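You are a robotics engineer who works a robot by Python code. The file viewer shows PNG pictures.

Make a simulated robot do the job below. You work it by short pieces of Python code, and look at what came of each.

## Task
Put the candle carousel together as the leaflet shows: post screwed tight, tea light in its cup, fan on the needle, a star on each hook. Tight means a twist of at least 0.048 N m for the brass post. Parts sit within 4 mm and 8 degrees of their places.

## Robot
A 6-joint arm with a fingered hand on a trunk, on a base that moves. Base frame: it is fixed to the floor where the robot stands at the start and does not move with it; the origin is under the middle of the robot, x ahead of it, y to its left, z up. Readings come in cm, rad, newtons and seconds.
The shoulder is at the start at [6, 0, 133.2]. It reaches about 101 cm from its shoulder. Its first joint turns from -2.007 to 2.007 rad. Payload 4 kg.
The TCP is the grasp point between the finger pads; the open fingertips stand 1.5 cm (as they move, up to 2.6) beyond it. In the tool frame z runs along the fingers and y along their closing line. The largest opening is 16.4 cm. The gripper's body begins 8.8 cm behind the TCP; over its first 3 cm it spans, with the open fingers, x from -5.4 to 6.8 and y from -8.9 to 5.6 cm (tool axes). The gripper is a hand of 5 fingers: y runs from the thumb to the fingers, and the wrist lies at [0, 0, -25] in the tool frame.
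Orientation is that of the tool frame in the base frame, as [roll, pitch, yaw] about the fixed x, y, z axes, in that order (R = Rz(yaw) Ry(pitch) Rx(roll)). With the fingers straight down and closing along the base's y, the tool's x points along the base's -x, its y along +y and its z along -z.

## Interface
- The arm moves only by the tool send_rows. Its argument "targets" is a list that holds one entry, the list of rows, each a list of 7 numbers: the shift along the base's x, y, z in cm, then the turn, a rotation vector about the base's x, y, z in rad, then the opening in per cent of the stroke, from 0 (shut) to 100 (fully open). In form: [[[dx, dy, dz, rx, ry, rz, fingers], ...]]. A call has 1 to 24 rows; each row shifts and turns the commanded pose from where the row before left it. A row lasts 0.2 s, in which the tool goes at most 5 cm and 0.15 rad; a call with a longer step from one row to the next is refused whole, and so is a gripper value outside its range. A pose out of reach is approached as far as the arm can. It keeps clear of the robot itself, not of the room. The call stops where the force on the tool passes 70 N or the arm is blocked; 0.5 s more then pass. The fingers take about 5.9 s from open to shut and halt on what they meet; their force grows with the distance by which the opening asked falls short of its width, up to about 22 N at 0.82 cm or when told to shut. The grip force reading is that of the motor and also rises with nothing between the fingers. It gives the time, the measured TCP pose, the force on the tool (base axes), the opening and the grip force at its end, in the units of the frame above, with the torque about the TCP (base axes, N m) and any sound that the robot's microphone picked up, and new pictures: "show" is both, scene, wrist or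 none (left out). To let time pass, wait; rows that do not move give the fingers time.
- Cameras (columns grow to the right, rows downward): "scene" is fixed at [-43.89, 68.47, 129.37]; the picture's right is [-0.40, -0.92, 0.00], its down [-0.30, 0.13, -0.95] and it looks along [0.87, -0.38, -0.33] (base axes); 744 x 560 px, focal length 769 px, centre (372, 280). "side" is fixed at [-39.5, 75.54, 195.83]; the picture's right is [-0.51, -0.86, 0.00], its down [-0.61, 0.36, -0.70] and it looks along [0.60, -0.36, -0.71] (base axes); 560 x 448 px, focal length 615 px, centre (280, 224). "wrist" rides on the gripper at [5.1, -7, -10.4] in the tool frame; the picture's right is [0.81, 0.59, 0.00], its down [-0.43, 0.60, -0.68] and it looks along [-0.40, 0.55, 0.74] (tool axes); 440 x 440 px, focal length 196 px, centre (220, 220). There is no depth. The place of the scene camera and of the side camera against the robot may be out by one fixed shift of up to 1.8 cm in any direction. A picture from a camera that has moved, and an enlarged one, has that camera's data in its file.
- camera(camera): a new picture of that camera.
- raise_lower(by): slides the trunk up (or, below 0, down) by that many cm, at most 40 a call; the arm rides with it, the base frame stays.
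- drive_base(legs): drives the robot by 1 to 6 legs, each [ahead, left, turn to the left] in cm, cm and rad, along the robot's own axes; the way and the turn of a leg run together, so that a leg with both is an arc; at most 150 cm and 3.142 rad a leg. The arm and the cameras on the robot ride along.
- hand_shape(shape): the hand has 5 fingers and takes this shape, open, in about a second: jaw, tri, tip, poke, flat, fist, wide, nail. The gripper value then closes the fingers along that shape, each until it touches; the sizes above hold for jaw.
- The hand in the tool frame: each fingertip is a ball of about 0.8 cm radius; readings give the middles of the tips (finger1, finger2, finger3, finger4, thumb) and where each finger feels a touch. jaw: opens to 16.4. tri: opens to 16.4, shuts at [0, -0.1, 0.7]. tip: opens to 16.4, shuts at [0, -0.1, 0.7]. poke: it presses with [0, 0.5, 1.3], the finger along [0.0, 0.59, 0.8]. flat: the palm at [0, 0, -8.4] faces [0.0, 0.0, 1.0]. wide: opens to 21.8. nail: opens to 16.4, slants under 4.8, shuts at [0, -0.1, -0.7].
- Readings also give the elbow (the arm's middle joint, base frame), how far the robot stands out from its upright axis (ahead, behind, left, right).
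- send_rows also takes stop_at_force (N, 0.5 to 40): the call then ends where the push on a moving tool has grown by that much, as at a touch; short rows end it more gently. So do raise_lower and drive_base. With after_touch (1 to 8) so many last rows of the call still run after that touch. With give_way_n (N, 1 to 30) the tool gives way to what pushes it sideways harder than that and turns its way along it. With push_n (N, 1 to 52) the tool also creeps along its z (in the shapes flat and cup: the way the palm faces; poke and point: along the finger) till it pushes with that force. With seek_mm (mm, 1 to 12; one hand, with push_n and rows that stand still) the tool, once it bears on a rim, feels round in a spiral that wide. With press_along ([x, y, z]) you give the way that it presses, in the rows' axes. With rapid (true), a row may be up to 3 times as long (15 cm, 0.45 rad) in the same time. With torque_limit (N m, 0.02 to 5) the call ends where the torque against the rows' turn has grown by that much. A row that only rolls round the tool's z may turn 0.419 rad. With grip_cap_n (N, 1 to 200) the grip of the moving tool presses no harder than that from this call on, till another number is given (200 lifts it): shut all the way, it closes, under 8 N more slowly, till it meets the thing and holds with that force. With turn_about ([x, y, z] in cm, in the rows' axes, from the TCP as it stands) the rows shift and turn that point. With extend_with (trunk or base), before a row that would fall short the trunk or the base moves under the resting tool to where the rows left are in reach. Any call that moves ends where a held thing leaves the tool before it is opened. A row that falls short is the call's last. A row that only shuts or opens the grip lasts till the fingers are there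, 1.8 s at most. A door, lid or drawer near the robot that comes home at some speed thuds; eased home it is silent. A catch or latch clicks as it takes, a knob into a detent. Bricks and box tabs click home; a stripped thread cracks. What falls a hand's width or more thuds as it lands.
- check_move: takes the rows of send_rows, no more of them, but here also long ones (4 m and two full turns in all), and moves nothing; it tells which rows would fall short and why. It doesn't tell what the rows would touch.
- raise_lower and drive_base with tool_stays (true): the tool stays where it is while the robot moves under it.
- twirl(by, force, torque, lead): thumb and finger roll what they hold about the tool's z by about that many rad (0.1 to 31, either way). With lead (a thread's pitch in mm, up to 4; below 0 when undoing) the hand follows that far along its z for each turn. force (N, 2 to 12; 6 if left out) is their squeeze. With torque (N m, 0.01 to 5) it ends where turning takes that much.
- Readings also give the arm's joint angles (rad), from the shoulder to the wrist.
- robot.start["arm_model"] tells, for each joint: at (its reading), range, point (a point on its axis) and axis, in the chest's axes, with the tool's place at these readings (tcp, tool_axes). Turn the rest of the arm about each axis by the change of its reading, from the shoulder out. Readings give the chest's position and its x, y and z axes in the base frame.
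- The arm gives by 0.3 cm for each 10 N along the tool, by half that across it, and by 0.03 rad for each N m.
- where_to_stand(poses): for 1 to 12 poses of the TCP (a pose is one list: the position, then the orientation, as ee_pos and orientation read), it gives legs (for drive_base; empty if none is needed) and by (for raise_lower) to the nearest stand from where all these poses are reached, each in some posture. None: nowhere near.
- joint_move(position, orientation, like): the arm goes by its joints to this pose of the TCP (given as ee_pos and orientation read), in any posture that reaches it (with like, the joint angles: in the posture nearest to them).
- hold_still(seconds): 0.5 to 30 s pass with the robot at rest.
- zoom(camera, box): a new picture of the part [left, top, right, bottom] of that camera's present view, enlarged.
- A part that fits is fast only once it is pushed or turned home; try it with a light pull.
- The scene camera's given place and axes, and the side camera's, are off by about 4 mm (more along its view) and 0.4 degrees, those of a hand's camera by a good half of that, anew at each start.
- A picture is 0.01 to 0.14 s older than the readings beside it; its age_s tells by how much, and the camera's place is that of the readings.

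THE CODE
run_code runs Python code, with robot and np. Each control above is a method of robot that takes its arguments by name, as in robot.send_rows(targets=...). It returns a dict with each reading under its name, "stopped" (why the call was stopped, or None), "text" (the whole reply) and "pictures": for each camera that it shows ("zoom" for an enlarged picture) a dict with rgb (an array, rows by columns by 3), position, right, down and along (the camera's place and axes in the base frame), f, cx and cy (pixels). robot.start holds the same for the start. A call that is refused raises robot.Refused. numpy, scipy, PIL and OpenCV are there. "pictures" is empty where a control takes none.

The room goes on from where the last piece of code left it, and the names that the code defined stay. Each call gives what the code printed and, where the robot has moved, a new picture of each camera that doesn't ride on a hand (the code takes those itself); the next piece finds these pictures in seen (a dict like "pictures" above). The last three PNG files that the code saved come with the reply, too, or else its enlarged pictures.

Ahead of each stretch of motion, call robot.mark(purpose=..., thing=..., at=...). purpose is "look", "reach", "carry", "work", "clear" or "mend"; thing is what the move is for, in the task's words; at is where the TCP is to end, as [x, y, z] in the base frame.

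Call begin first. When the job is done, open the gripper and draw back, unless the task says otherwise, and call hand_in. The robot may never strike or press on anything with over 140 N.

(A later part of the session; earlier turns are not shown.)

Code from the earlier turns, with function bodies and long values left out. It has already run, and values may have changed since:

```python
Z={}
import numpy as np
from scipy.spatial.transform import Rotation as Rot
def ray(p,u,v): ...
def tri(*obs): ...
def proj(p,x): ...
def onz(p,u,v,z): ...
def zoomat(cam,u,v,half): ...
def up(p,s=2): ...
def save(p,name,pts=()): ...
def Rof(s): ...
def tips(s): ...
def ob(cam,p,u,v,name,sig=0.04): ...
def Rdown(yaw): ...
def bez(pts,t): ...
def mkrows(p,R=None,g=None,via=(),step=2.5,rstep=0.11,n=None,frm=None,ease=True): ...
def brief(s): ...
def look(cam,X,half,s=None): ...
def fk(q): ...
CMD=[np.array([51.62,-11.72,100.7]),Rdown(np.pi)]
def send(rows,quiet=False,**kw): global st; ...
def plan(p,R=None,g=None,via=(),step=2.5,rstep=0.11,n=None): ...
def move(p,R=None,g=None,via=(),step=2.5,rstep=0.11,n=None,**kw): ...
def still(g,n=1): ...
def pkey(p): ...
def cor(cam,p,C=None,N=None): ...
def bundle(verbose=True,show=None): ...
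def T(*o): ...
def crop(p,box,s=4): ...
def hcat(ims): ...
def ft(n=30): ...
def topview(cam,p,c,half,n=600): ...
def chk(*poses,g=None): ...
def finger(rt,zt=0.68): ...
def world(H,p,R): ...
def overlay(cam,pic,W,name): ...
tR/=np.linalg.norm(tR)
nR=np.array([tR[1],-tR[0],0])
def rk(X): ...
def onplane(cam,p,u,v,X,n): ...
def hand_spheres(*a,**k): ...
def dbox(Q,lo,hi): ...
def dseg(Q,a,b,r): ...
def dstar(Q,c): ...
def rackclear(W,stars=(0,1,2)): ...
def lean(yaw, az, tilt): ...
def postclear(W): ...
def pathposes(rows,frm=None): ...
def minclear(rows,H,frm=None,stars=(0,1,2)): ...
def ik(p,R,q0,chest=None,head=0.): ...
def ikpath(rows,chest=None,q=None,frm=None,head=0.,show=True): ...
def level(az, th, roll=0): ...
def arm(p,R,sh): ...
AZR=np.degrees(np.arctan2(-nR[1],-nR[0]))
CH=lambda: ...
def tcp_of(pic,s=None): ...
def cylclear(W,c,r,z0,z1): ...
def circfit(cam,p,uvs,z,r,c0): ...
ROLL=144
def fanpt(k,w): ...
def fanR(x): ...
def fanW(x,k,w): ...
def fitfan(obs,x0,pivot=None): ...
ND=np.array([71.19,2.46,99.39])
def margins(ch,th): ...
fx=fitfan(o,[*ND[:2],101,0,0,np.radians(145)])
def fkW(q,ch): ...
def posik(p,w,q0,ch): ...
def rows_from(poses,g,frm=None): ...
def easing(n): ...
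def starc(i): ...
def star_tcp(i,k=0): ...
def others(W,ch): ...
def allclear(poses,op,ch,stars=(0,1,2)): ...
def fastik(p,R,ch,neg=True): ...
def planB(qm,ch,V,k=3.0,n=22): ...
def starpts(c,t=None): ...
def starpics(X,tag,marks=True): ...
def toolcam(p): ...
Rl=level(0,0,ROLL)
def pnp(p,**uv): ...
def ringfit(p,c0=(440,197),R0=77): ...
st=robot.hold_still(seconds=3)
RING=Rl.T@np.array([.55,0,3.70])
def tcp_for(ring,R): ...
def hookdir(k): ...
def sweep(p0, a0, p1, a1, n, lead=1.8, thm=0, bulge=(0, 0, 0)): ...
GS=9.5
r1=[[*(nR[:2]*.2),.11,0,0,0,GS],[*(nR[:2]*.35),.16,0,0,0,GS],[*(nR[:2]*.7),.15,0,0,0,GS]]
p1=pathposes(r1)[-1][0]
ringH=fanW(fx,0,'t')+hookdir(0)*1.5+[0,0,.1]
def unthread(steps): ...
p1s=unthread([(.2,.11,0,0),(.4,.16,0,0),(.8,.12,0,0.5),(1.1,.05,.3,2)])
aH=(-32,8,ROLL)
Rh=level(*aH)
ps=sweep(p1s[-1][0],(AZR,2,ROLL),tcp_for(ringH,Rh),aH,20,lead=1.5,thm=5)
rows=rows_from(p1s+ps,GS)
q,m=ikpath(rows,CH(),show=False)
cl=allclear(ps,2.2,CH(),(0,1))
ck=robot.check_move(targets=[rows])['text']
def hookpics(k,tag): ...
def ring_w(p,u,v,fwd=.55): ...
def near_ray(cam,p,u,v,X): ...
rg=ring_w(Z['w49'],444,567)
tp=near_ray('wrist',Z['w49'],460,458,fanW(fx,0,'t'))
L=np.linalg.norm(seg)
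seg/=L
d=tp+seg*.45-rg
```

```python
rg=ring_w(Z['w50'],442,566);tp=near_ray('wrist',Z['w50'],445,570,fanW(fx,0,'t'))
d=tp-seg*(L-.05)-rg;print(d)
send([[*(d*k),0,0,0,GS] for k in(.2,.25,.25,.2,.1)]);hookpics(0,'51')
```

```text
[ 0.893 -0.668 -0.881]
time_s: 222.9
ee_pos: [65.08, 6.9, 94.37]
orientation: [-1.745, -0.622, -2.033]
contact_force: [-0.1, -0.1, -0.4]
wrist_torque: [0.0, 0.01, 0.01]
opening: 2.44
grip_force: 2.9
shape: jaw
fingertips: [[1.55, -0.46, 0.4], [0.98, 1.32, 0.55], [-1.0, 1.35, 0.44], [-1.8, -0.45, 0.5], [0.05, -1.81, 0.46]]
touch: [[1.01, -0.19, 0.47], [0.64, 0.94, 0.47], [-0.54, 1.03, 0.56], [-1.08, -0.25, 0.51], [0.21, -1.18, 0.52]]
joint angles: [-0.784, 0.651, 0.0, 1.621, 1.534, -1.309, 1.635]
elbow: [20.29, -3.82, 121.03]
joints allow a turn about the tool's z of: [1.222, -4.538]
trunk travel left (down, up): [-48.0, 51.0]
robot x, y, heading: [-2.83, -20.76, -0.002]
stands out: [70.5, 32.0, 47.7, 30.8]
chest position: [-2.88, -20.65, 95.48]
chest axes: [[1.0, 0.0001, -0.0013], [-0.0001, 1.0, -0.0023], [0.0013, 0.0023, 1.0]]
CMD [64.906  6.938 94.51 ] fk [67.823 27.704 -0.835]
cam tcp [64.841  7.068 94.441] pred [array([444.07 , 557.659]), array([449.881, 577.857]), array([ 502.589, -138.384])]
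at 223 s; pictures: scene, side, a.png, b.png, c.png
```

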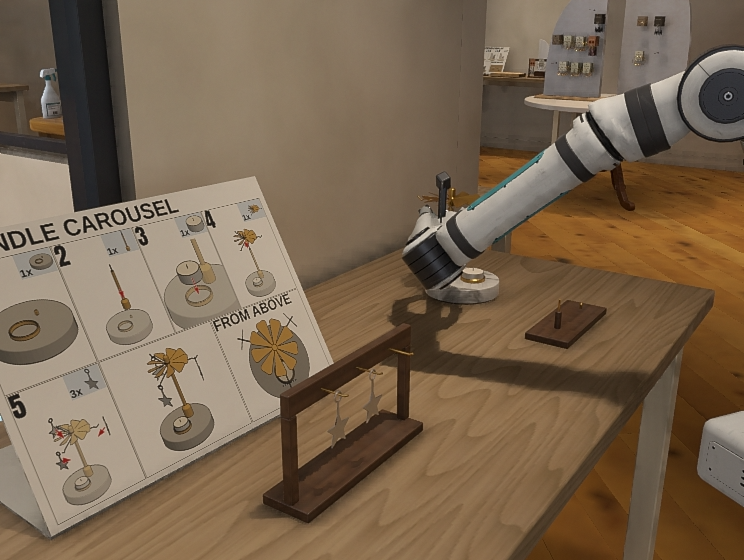

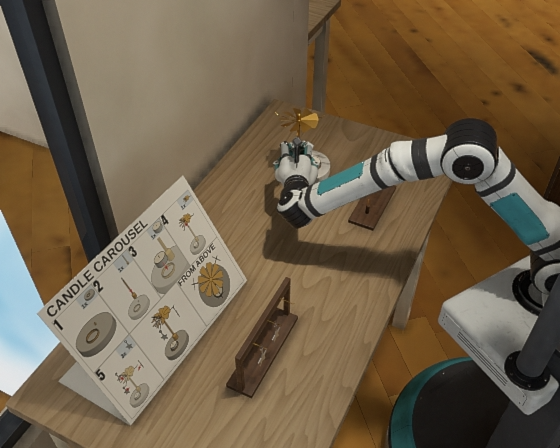

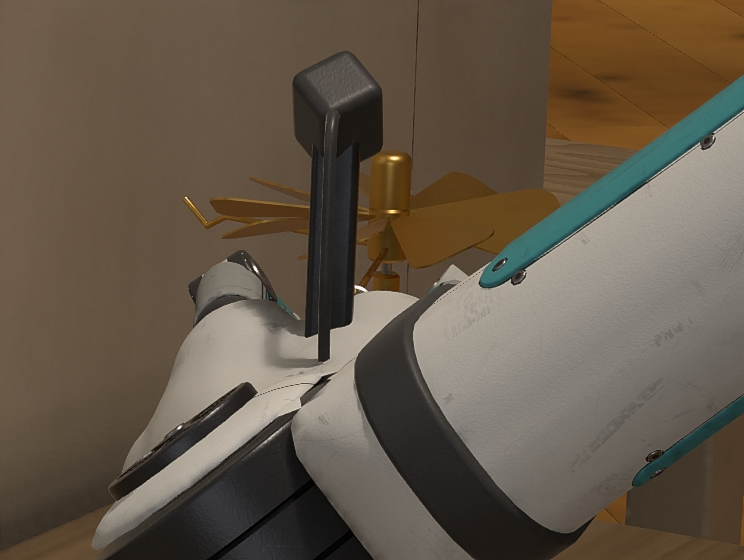

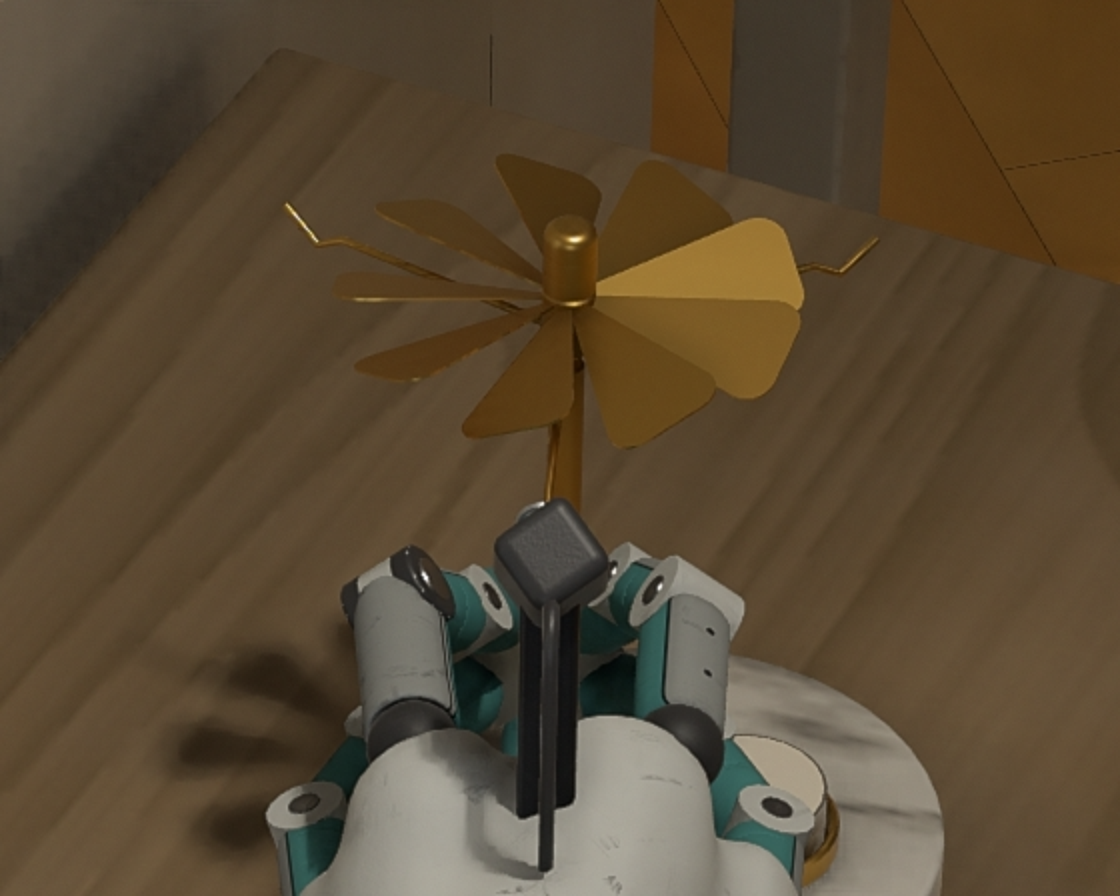

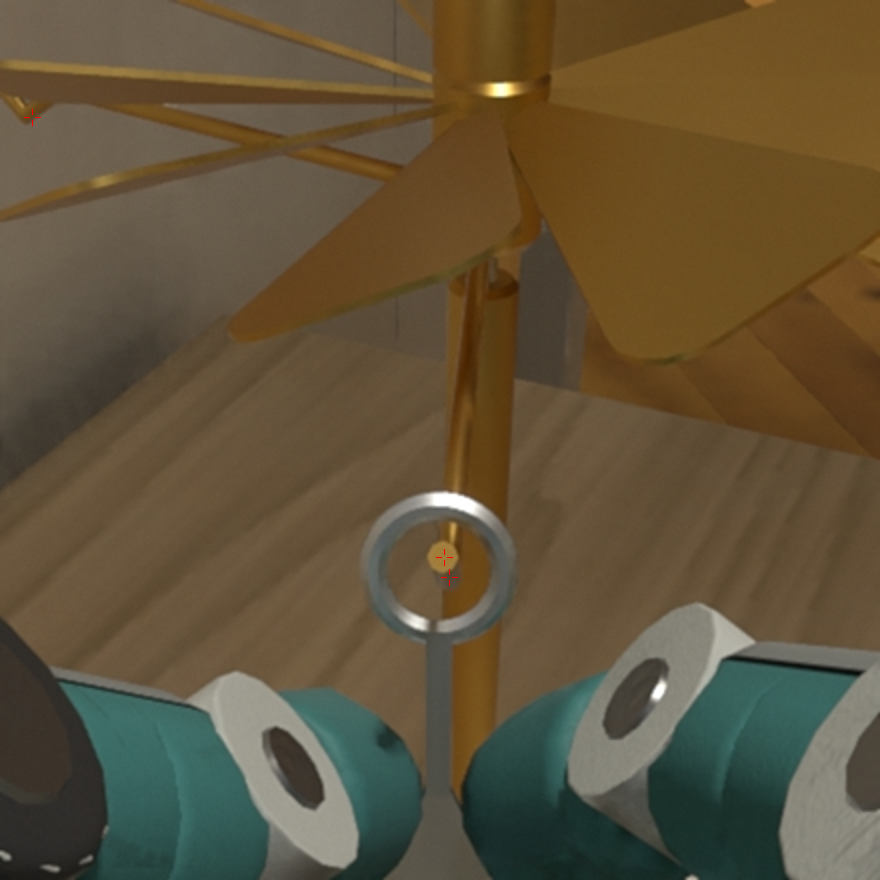

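```python
rg=ring_w(Z['w51'],439,567);V=fanW(fx,0,'v');hd=hookdir(0);hl=np.cross([0,0,1],hd)
def hk(X,k=0): d=X-fanW(fx,k,'v');h=hookdir(k);return np.array([d@h,d@np.cross([0,0,1],h),d[2]])
print('ring out,side,up',hk(rg))
X,e=T(('wrist',Z['w51'],439,492),('scene',Z['s51'],352,285));print('ring top',hk(X),e)
hcat([crop(Z[k],(320,240,400,320),6) for k in('s50','s51')]).save('a.png')
```

```text
ring out,side,up [ 0.012 -0.085  0.097]
ring top [-0.012 -0.12   0.693] [0.03, 0.03]
at 223 s; pictures: a.png
```

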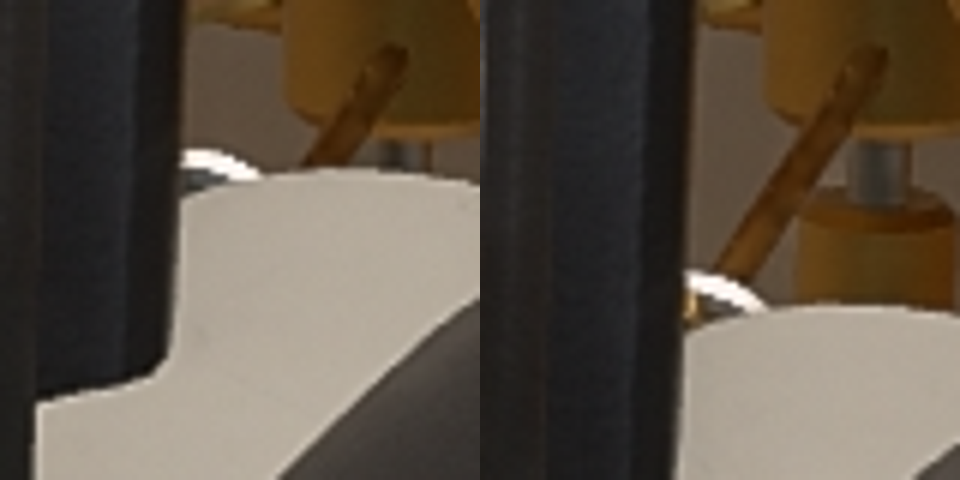

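```python
send([[*(hl[:2]*.035),-.22,0,0,0,GS]]*2,quiet=True)
robot.mark(purpose='clear',thing='star',at=list(CMD[0]+hd*3))
send(still(24,2));hookpics(0,'52')
Z['w52b']=up(robot.zoom(camera='wrist',box=[162,125,282,245])['pictures']['zoom']);save(Z['w52b'],'a.png')
```

```text
time_s: 225.3
ee_pos: [64.87, 6.87, 93.91]
orientation: [-1.746, -0.621, -2.029]
contact_force: [0.9, 0.0, -0.2]
mean force: [0.06, 0.15, 0.12]
wrist_torque: [0.0, 0.01, -0.02]
opening: 3.89
grip_force: 0.1
shape: jaw
fingertips: [[2.62, -0.83, 0.76], [1.56, 2.31, 0.58], [-1.64, 2.17, 0.6], [-2.57, -0.8, 0.63], [0.1, -2.71, 0.82]]
joint angles: [-0.785, 0.656, 0.0, 1.627, 1.532, -1.309, 1.644]
elbow: [20.52, -3.51, 121.1]
joints allow a turn about the tool's z of: [1.222, -4.538]
trunk travel left (down, up): [-48.0, 51.0]
robot x, y, heading: [-2.83, -20.76, -0.002]
stands out: [70.9, 32.0, 47.7, 30.8]
chest position: [-2.88, -20.64, 95.48]
chest axes: [[1.0, 0.0, -0.0013], [0.0, 1.0, -0.0023], [0.0013, 0.0023, 1.0]]
CMD [64.864  6.882 94.07 ] fk [67.699 27.671 -1.347]
cam tcp [64.864  6.967 93.942] pred [array([426.154, 495.784]), array([433.814, 522.87 ]), array([ 490.453, -211.138])]
at 225 s; pictures: scene, side, b.png, c.png, a.png
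```

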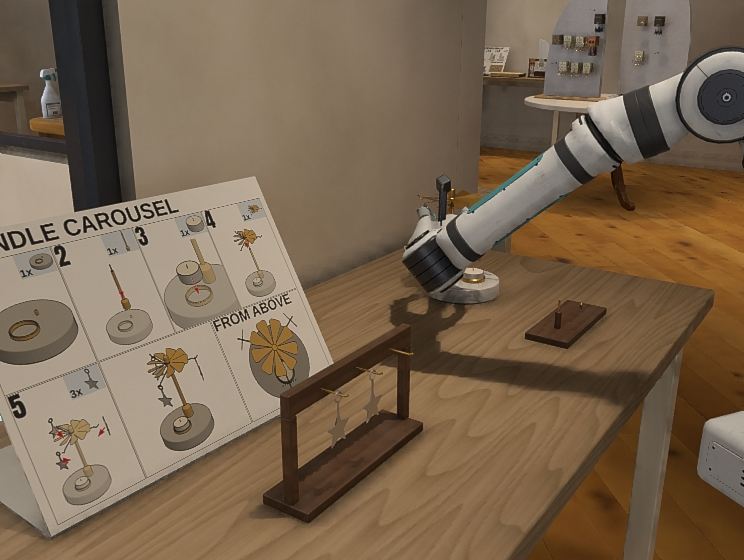

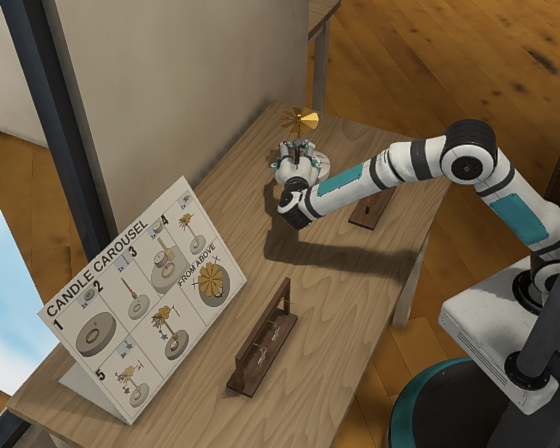

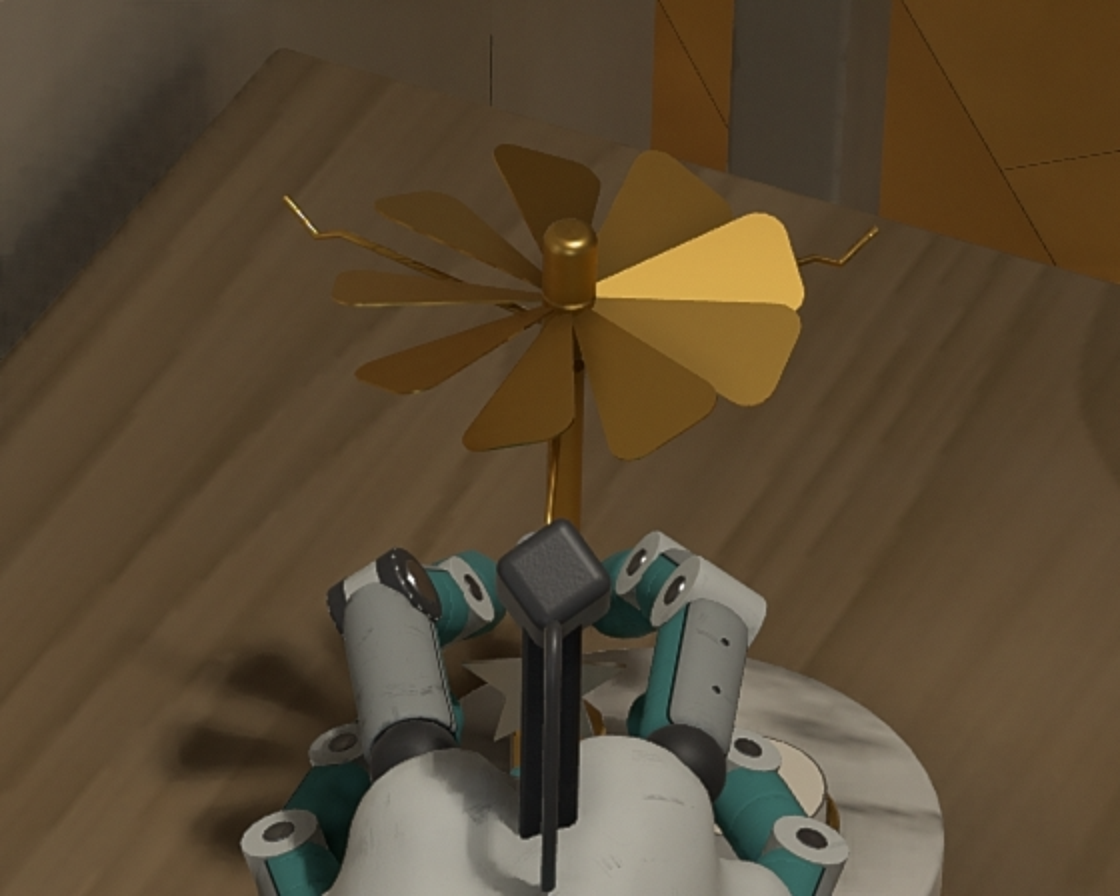

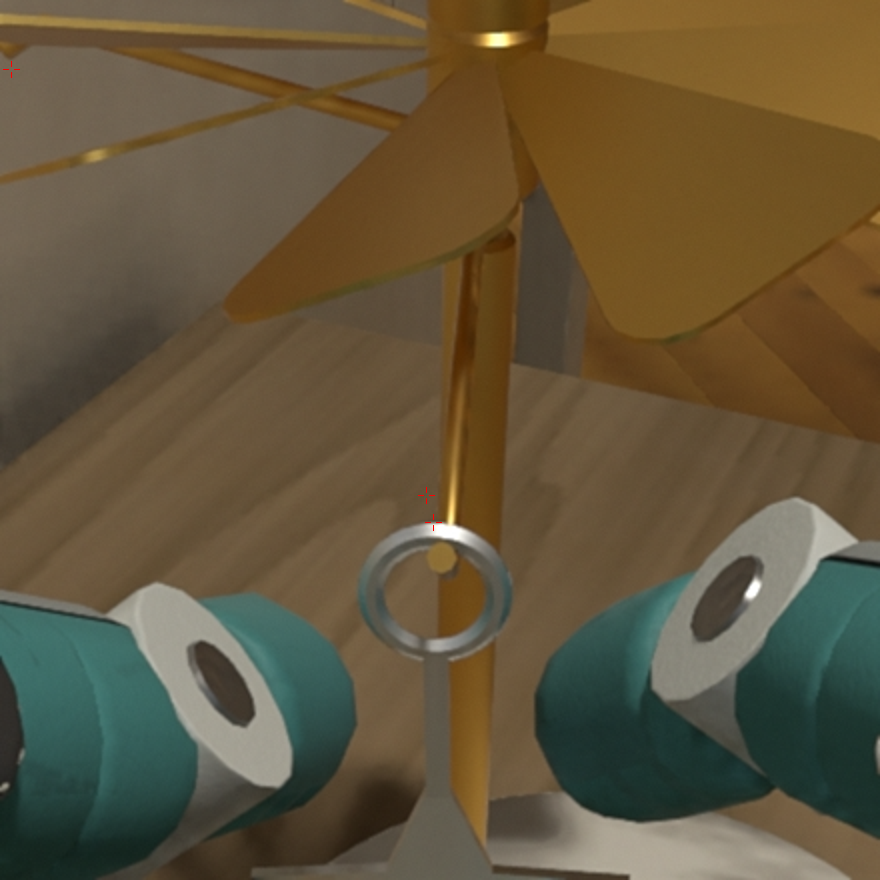

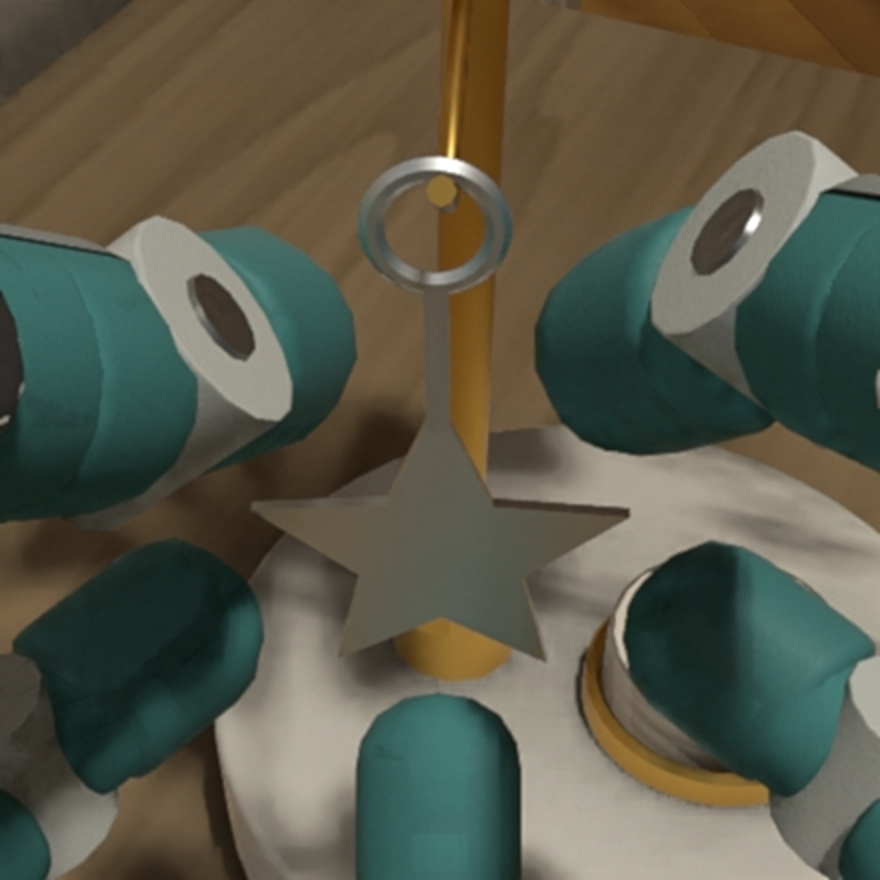

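```python
hookpics(0,'h9')
print(st['text'])
print(robot.start['arm_model'])
```

```text
cam tcp [64.864  6.967 93.942] pred [array([426.154, 495.784]), array([433.814, 522.87 ]), array([ 490.453, -211.138])]
time_s: 225.3
ee_pos: [64.87, 6.87, 93.91]
orientation: [-1.746, -0.621, -2.029]
contact_force: [0.9, 0.0, -0.2]
mean force: [0.06, 0.15, 0.12]
wrist_torque: [0.0, 0.01, -0.02]
opening: 3.89
grip_force: 0.1
shape: jaw
fingertips: [[2.62, -0.83, 0.76], [1.56, 2.31, 0.58], [-1.64, 2.17, 0.6], [-2.57, -0.8, 0.63], [0.1, -2.71, 0.82]]
joint angles: [-0.785, 0.656, 0.0, 1.627, 1.532, -1.309, 1.644]
elbow: [20.52, -3.51, 121.1]
joints allow a turn about the tool's z of: [1.222, -4.538]
trunk travel left (down, up): [-48.0, 51.0]
robot x, y, heading: [-2.83, -20.76, -0.002]
stands out: [70.9, 32.0, 47.7, 30.8]
chest position: [-2.88, -20.64, 95.48]
chest axes: [[1.0, 0.0, -0.0013], [0.0, 1.0, -0.0023], [0.0013, 0.0023, 1.0]]
{'at': [0.7086, 0.27925, 0.0, 2.07572, -0.00035, 0.78645, -2.27905], 'range': [[-1.95477, 1.95477], [-0.31416, 2.70526], [0.0, 0.0], [0.03491, 2.56563], [-2.86234, 2.86234], [-1.41372, 1.41372], [-3.00197, 3.00197]], 'point': [[5.9, 0.02, -9.96], [5.89, 0.02, 0.04], [8.1, -1.88, 10.21], [16.09, -8.74, 32.88], [25.14, -16.49, 26.51], [39.93, -29.16, 7.11], [39.93, -29.16, 0.11]], 'axis': [[0.0008, -0.0002, -1.0], [0.6507, 0.7593, 0.0004], [0.0, 0.0, 0.0], [0.6507, 0.7593, 0.0004], [0.5381, -0.4608, -0.7058], [0.6506, 0.7595, 0.0002], [0.0007, -0.0004, -1.0]], 'slides': [False, False, False, False, False, False, False], 'tcp': [39.95, -29.17, -17.89], 'tool_axes': [[-1.0, 0.0, -0.0007], [0.0, 1.0, -0.0004], [0.0007, -0.0004, -1.0]]}
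at 225 s; pictures: a.png, b.png, c.png
```

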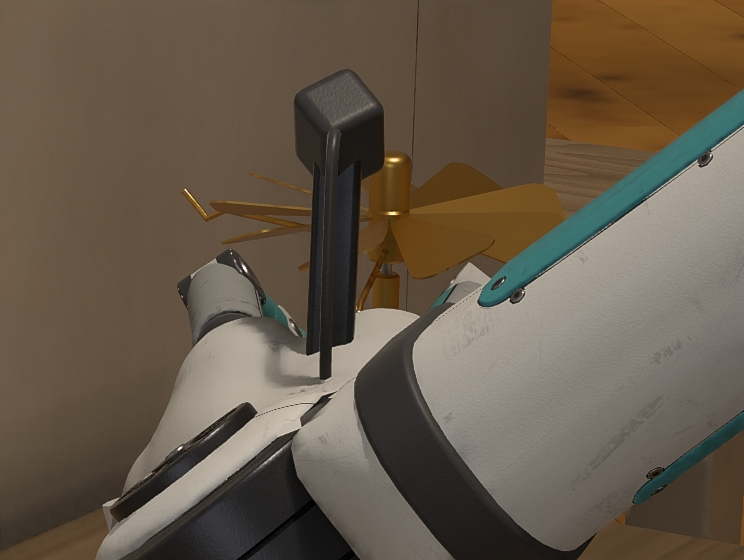

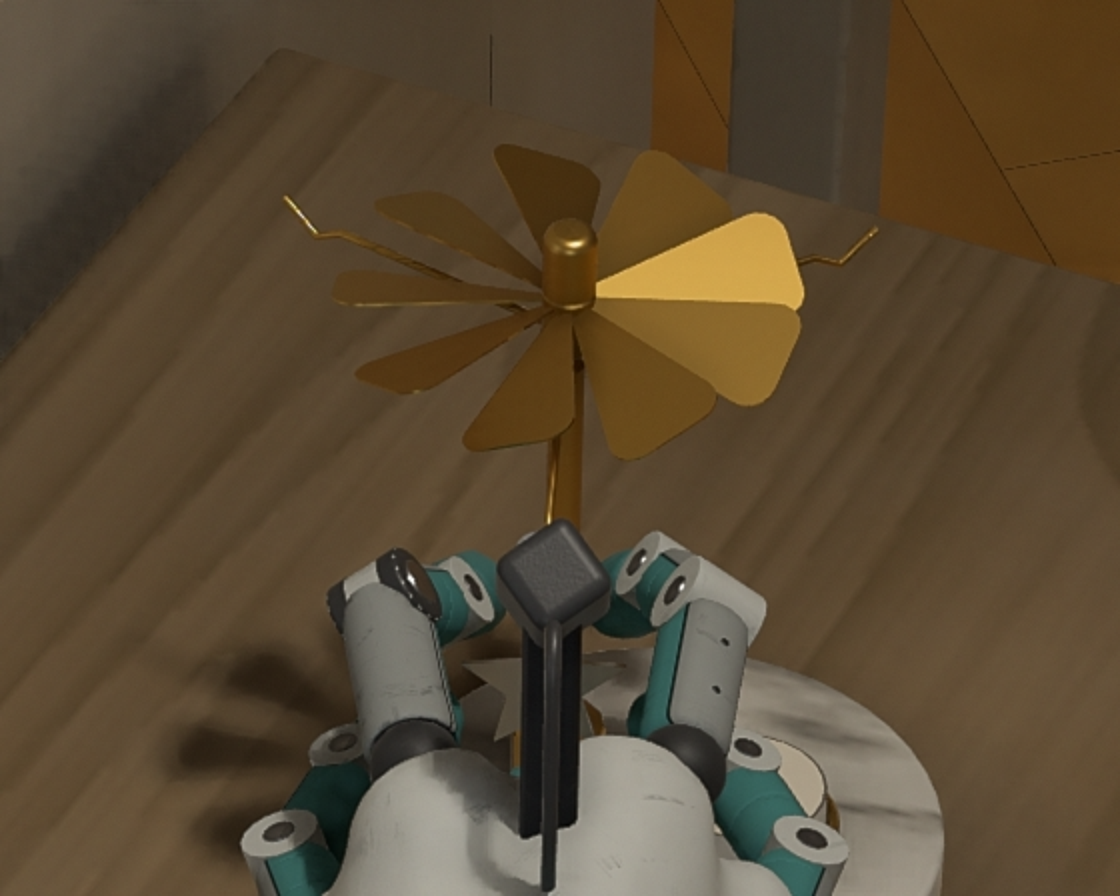

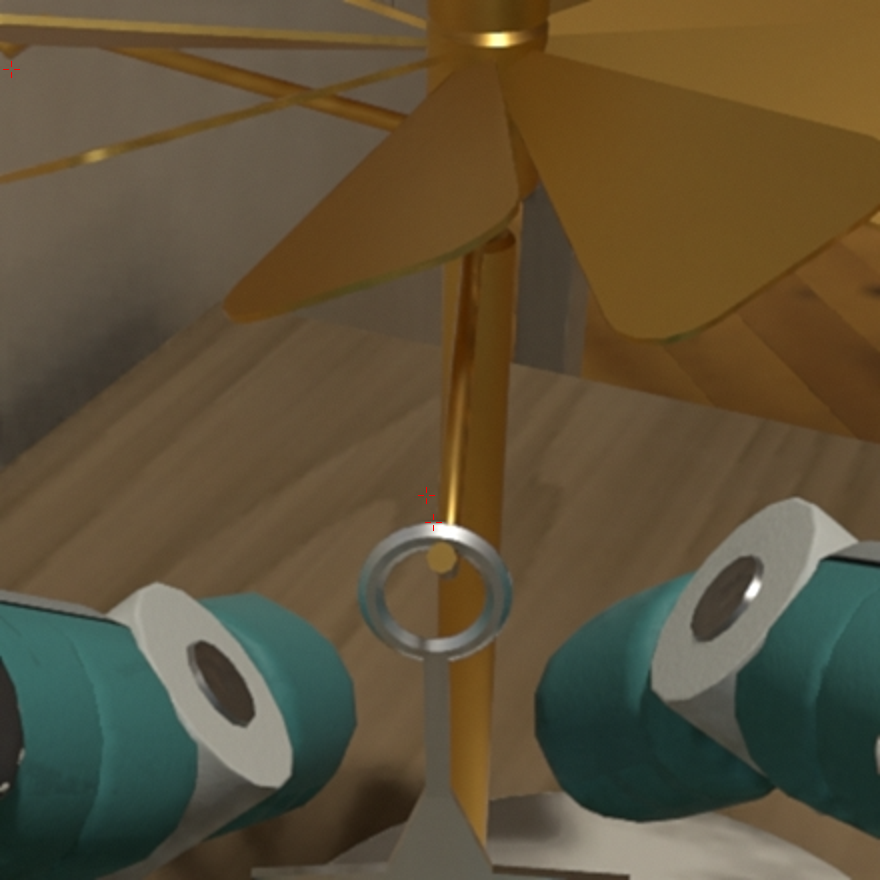

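```python
Z['wh10']=up(robot.zoom(camera='wrist',box=[142,115,302,275])['pictures']['zoom']);save(Z['wh10'],'c.png')
hd=hookdir(0);print(hd)
p0=CMD[0].copy();R0=level(-32,8,ROLL)
ret=[(p0+hd*d+[0,0,u],level(-32,th,ROLL)) for d,u,th in((.4,0,8),(1.2,0,8.3),(2.4,0,9))]
sw=sweep(ret[-1][0],(-32,9,ROLL),star_tcp(2,3),(AZR,0,ROLL),19,lead=1/1.5,thm=5)
rows=rows_from(ret+sw,24)
for i,r in enumerate(rows):
    if i>8: r[6]=21.
print(np.round([[np.linalg.norm(r[:3]),np.linalg.norm(r[3:6])] for r in rows],2).T)
ikpath(rows,CH())
print(allclear(ret+sw,3.9,CH(),stars=(0,1)))
print(robot.check_move(targets=[rows])['text'])
```

```text
[-0.806  0.592  0.   ]
[[0.4  0.8  1.2  1.   2.11 3.14 3.55 3.45 3.38 3.32 3.28 3.25 3.23 3.21
  3.19 3.17 3.15 3.13 3.1  2.61 1.66 0.73]
 [0.   0.01 0.01 0.   0.01 0.03 0.05 0.06 0.06 0.07 0.07 0.07 0.08 0.08
  0.08 0.08 0.08 0.08 0.09 0.08 0.05 0.03]]
1 [64.542  7.119 94.07 ] [-0.789  0.651  1.635  1.531 -1.311  1.647] 0.0 0.1
2 [63.897  7.592 94.07 ] [-0.803  0.646  1.639  1.545 -1.318  1.645] 0.0 0.1
3 [62.93   8.303 94.07 ] [-0.823  0.638  1.644  1.568 -1.325  1.639] 0.0 0.09
4 [61.936  8.415 94.06 ] [-0.837  0.623  1.671  1.573 -1.333  1.651] 0.0 0.08
5 [59.86   8.815 94.015] [-0.868  0.592  1.725  1.581 -1.345  1.674] 0.0 0.07
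6 [56.844  9.669 93.909] [-0.919  0.548  1.8    1.589 -1.357  1.706] 0.0 0.06
7 [53.526 10.931 93.746] [-0.981  0.503  1.876  1.596 -1.362  1.737] 0.0 0.05
8 [50.411 12.405 93.554] [-1.046  0.467  1.939  1.599 -1.363  1.764] 0.0 0.05
9 [47.466 14.042 93.34 ] [-1.111  0.437  1.99   1.599 -1.36   1.786] 0.0 0.05
10 [44.659 15.807 93.112] [-1.176  0.415  2.031  1.595 -1.355  1.804] 0.0 0.06
11 [41.965 17.669 92.872] [-1.24   0.4    2.064  1.586 -1.35   1.822] 0.0 0.06
12 [39.362 19.605 92.624] [-1.302  0.391  2.088  1.572 -1.344  1.838] 0.0 0.07
13 [36.83  21.594 92.369] [-1.362  0.389  2.105  1.553 -1.339  1.855] 0.0 0.07
14 [34.354 23.619 92.11 ] [-1.419  0.394  2.116  1.527 -1.336  1.872] 0.0 0.08
15 [31.92  25.663 91.848] [-1.473  0.404  2.122  1.495 -1.334  1.892] 0.0 0.08
16 [29.516 27.712 91.583] [-1.523  0.42   2.123  1.456 -1.334  1.913] 0.0 0.08
17 [27.131 29.752 91.315] [-1.569  0.439  2.121  1.411 -1.337  1.937] 0.0 0.08
18 [24.757 31.772 91.045] [-1.61   0.463  2.115  1.359 -1.341  1.963] 0.0 0.07
19 [22.395 33.763 90.771] [-1.648  0.49   2.107  1.301 -1.348  1.991] 0.0 0.07
20 [20.411 35.435 90.531] [-1.675  0.515  2.099  1.245 -1.354  2.017] 0.0 0.06
21 [19.167 36.519 90.368] [-1.69   0.531  2.094  1.203 -1.359  2.035] 0.0 0.05
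22 [18.647 37.029 90.289] [-1.694  0.54   2.091  1.181 -1.36   2.045] 0.0 0.05
{'bar': -0.06, 'up': -0.63, 'foot': 3.19, 'pins': -0.6, 'stars': 0.7, 'table': 1.24, 'leaf': 12.4, 'box': 18.5, 'peg': 10.4, 'fan': -0.29, 'base': 2.71}
every row is in reach
fingertips at the last pose, as now bent (base frame): [[20.2, 36.0, 92.3], [20.6, 35.1, 89.3], [19.3, 37.3, 87.4], [17.9, 39.5, 89.3], [18.5, 38.7, 92.3]]
at 225 s; pictures: scene, side, c.png
```

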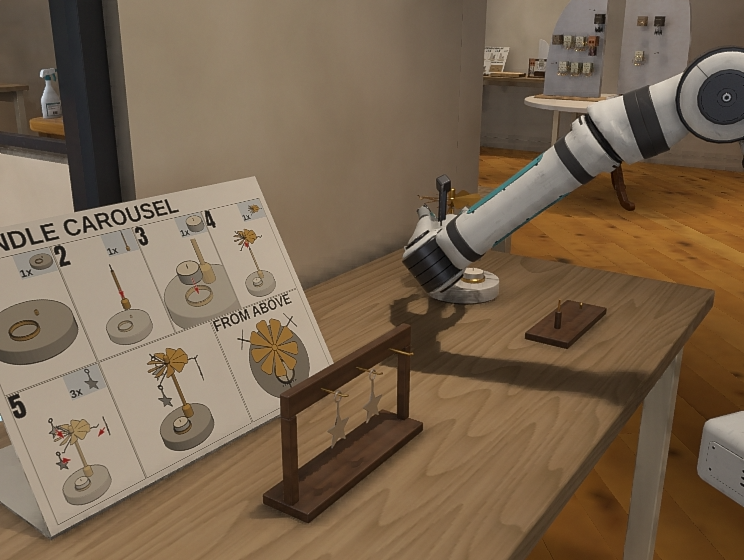

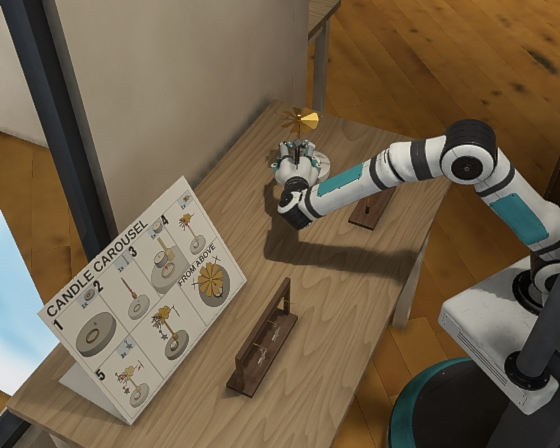

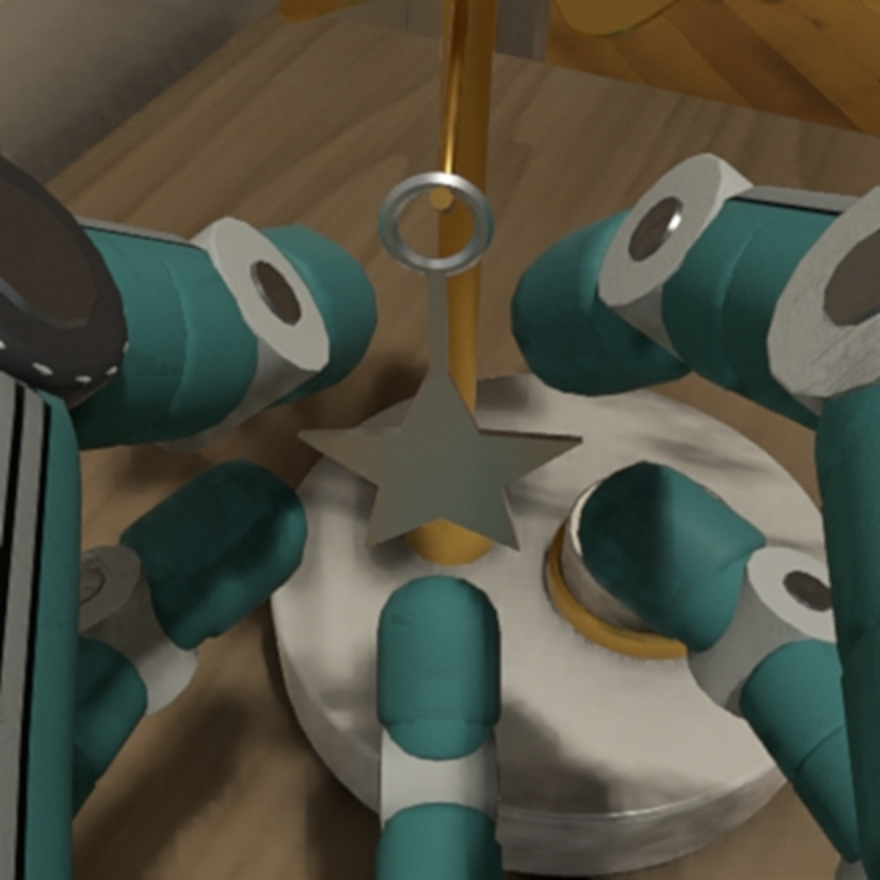

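```python
for lead in (1/1.5,1/1.2,1,1.3):
  for b in (0,3,5):
    sw=sweep(ret[-1][0],(-32,9,ROLL),star_tcp(2,3),(AZR,0,ROLL),19,lead=lead,thm=5,bulge=nR*b)
    rows=rows_from(ret+sw,24)
    q,m=ikpath(rows,CH(),show=False)
    print(round(lead,2),b,round(m,3),allclear(sw,3.6,CH(),stars=(0,1)))
```

```text
0.67 0 0.051 {'bar': 0.0, 'up': -0.52, 'foot': 3.29, 'pins': -0.59, 'stars': 0.74, 'table': 1.35, 'leaf': 12.5, 'box': 18.5, 'peg': 10.5, 'fan': 1.96, 'base': 4.63}
0.67 3 0.036 {'bar': 1.88, 'up': 1.47, 'foot': 4.19, 'pins': -0.09, 'stars': 1.43, 'table': 1.35, 'leaf': 12.8, 'box': 18.0, 'peg': 9.6, 'fan': 1.95, 'base': 4.6}
0.67 5 0.021 {'bar': 3.01, 'up': 2.88, 'foot': 4.32, 'pins': 0.68, 'stars': 1.9, 'table': 1.35, 'leaf': 12.8, 'box': 16.5, 'peg': 9.0, 'fan': 1.94, 'base': 4.58}
0.83 0 0.053 {'bar': -0.81, 'up': -1.42, 'foot': 2.89, 'pins': -0.49, 'stars': 0.52, 'table': 1.35, 'leaf': 11.0, 'box': 18.5, 'peg': 11.3, 'fan': 1.92, 'base': 4.63}
0.83 3 0.053 {'bar': 1.09, 'up': 0.51, 'foot': 3.65, 'pins': -0.43, 'stars': 1.24, 'table': 1.35, 'leaf': 12.8, 'box': 17.9, 'peg': 10.3, 'fan': 1.92, 'base': 4.6}
0.83 5 0.052 {'bar': 2.38, 'up': 2.0, 'foot': 4.32, 'pins': 0.38, 'stars': 1.8, 'table': 1.35, 'leaf': 12.8, 'box': 17.1, 'peg': 9.7, 'fan': 1.92, 'base': 4.59}
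1 0 0.053 {'bar': -1.36, 'up': -1.39, 'foot': 1.83, 'pins': -0.25, 'stars': -0.24, 'table': 1.35, 'leaf': 8.1, 'box': 18.5, 'peg': 12.6, 'fan': 1.8, 'base': 4.6}
1 3 0.053 {'bar': -0.86, 'up': -1.18, 'foot': 2.42, 'pins': -0.6, 'stars': 0.42, 'table': 1.35, 'leaf': 10.5, 'box': 17.5, 'peg': 11.6, 'fan': 1.83, 'base': 4.59}
1 5 0.053 {'bar': -0.1, 'up': -0.64, 'foot': 2.85, 'pins': -0.86, 'stars': 0.76, 'table': 1.35, 'leaf': 12.1, 'box': 16.7, 'peg': 10.9, 'fan': 1.84, 'base': 4.58}
1.3 0 0.053 {'bar': -1.47, 'up': -1.37, 'foot': 0.99, 'pins': -0.29, 'stars': -0.79, 'table': 1.35, 'leaf': 4.9, 'box': 18.2, 'peg': 13.5, 'fan': 1.45, 'base': 4.42}
1.3 3 0.053 {'bar': -1.49, 'up': -1.33, 'foot': 1.14, 'pins': -0.37, 'stars': -0.63, 'table': 1.35, 'leaf': 7.2, 'box': 17.0, 'peg': 13.3, 'fan': 1.56, 'base': 4.46}
1.3 5 0.053 {'bar': -1.43, 'up': -1.11, 'foot': 1.58, 'pins': -0.64, 'stars': -0.1, 'table': 1.35, 'leaf': 8.8, 'box': 16.1, 'peg': 12.7, 'fan': 1.62, 'base': 4.47}
at 225 s; pictures: none, as the robot has not moved
```

```python
def resample(Q,n,w=None):
    # Q: dense list of (p, (az,th,roll)); even steps with eased ends
    Ps=np.array([q[0] for q in Q]);A=np.array([q[1] for q in Q],float);Rs_=[level(*a) for a in A]
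    L=np.r_[0,np.cumsum([np.linalg.norm(Ps[i+1]-Ps[i])+12*np.linalg.norm(Rot.from_matrix(Rs_[i+1]@Rs_[i].T).as_rotvec()) for i in range(len(Q)-1)])]
    if w is None:
        w=np.ones(n);w[[0,-1]]=.25;w[[1,-2]]=.55;w[[2,-3]]=.85
    w=np.array(w,float);l=np.cumsum(w)/w.sum()*L[-1]
    return [(np.array([np.interp(x,L,Ps[:,j]) for j in range(3)]),level(*[np.interp(x,L,A[:,j]) for j in range(3)])) for x in l]
def dense(p0,a0,p1,a1,lead=1,thm=0,b0=(0,0,0),b1=(0,0,0),k0=14,k1=10,N=300):
    a0=np.array(a0,float);a1=np.array(a1,float);w0=p0-level(*a0)[:,2]*25;w1=p1-level(*a1)[:,2]*25;Q=[]
    for s in np.linspace(0,1,N):
        f=1-(1-s)**lead if lead>=1 else s**(1/lead)
        sw=s if lead==1 else (s**1.25 if lead>1 else 1-(1-s)**1.25)
        a=a0+(a1-a0)*np.array([f,f,s]);a[1]+=thm*np.sin(np.pi*f)
        p=w0+(w1-w0)*sw+level(*a)[:,2]*25;p[2]=p0[2]+(p1[2]-p0[2])*f
        p=p+np.array(b0)*(1-np.exp(-k0*s))*(1-s)**3+np.array(b1)*(1-np.exp(-k1*(1-s)))*s**3
        Q.append((p,a))
    return Q
for B in (4,6,8):
    Q=dense(p0+hd*1.2,(-32,8.5,ROLL),star_tcp(2,3),(AZR,0,ROLL),lead=1/1.5,thm=6,b0=hd*3,b1=nR*B,k0=20,k1=14)
    w=np.ones(22);w[:3]=[.4,.65,.9];w[-4:]=[.9,.7,.45,.2]
    ps=ret[:2]+resample(Q,22,w)
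    rows=rows_from(ps,24)
    q,m=ikpath(rows,CH(),show=False)
    print(B,round(m,3),allclear([(p,level(*a)) for p,a in Q[::3]],3.6,CH(),stars=(0,1)))
    print(np.round([[(p-starc(2))@tR,(p-starc(2))@nR] for p,R in ps[-7:]],1).tolist(),np.round([hk(p)[:2] for p,R in ps[:6]],2).tolist(),max(np.linalg.norm(r[:3]) for r in rows),max(np.linalg.norm(r[3:6]) for r in rows))
```

```text
4 0.04 {'bar': 1.43, 'up': 0.82, 'foot': 4.25, 'pins': 0.61, 'stars': 2.5, 'table': 1.41, 'leaf': 12.7, 'box': 17.6, 'peg': 10.7, 'fan': 0.33, 'base': 3.33}
[[10.8, 2.3], [8.2, 3.3], [5.7, 4.2], [3.3, 4.6], [1.5, 4.5], [0.4, 4.0], [-0.0, 3.7]] [[1.34, 0.19], [2.14, 0.19], [3.51, 0.57], [5.67, 1.23], [8.49, 2.21], [11.48, 3.2]] 3.1495750099977595 0.07492075721187932
6 0.033 {'bar': 2.22, 'up': 1.46, 'foot': 4.7, 'pins': 1.53, 'stars': 2.66, 'table': 1.41, 'leaf': 12.7, 'box': 17.0, 'peg': 10.7, 'fan': 0.33, 'base': 3.33}
[[10.6, 3.4], [8.1, 4.5], [5.5, 5.3], [3.1, 5.5], [1.3, 4.9], [0.3, 4.1], [-0.0, 3.7]] [[1.34, 0.19], [2.14, 0.19], [3.53, 0.57], [5.71, 1.25], [8.57, 2.24], [11.59, 3.24]] 3.184468002669643 0.07606101308546528
8 0.022 {'bar': 2.91, 'up': 2.08, 'foot': 4.84, 'pins': 2.37, 'stars': 2.83, 'table': 1.41, 'leaf': 12.7, 'box': 16.5, 'peg': 10.7, 'fan': 0.33, 'base': 3.33}
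[[10.4, 4.5], [7.8, 5.7], [5.1, 6.5], [2.7, 6.3], [1.1, 5.3], [0.3, 4.2], [-0.0, 3.7]] [[1.34, 0.19], [2.14, 0.19], [3.55, 0.58], [5.76, 1.26], [8.66, 2.27], [11.72, 3.29]] 3.2272704969537824 0.07774705529321642
at 225 s; pictures: none, as the robot has not moved
```

```python
Q=dense(p0+hd*1.2,(-32,8.5,ROLL),star_tcp(2,3),(AZR,0,ROLL),lead=1/1.5,thm=8,b0=hd*3,b1=nR*6.5,k0=20,k1=14)
ps=ret[:2]+resample(Q,22,w)
rows=rows_from(ps,24)
for i,r in enumerate(rows):
    if i>7: r[6]=21.
q,m=ikpath(rows,CH(),show=False);c=allclear([(p,level(*a)) for p,a in Q[::3]],3.6,CH(),stars=(0,1));print(m,c)
assert m>.03 and min(c['up'],c['pins'],c['bar'])>1.2
robot.mark(purpose='reach',thing='star',at=[float(x) for x in star_tcp(2)])
send(rows)
starpics(starc(2),'t2a',False)
```

```text
0.03960617477856743 {'bar': 2.43, 'up': 1.72, 'foot': 4.74, 'pins': 1.78, 'stars': 2.7, 'table': 1.41, 'leaf': 12.7, 'box': 17.0, 'peg': 10.7, 'fan': 0.33, 'base': 3.33}
time_s: 231.1
ee_pos: [18.71, 37.04, 90.14]
orientation: [-1.569, -0.625, -1.013]
contact_force: [0.4, 0.5, 0.0]
wrist_torque: [0.0, -0.03, -0.01]
opening: 3.32
grip_force: 0.1
shape: jaw
fingertips: [[2.39, -0.79, 0.79], [1.52, 2.12, 0.66], [-1.48, 1.96, 0.7], [-2.39, -0.84, 0.71], [0.0, -2.49, 0.72]]
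joint angles: [-1.693, 0.546, 0.0, 2.084, 1.182, -1.365, 2.049]
elbow: [0.53, 0.73, 123.51]
joints allow a turn about the tool's z of: [0.873, -5.061]
trunk travel left (down, up): [-48.0, 51.0]
robot x, y, heading: [-2.83, -20.76, -0.002]
stands out: [30.8, 32.0, 62.2, 30.8]
chest position: [-3.05, -20.74, 95.34]
chest axes: [[1.0, 0.0, 0.0004], [0.0, 1.0, -0.0027], [-0.0004, 0.0027, 1.0]]
CMD [18.647 37.029 90.289] fk [21.615 57.796 -5.109]
cam tcp [18.677 37.095 90.144]
at 231 s; pictures: scene, side, a.png, b.png, c.png
```

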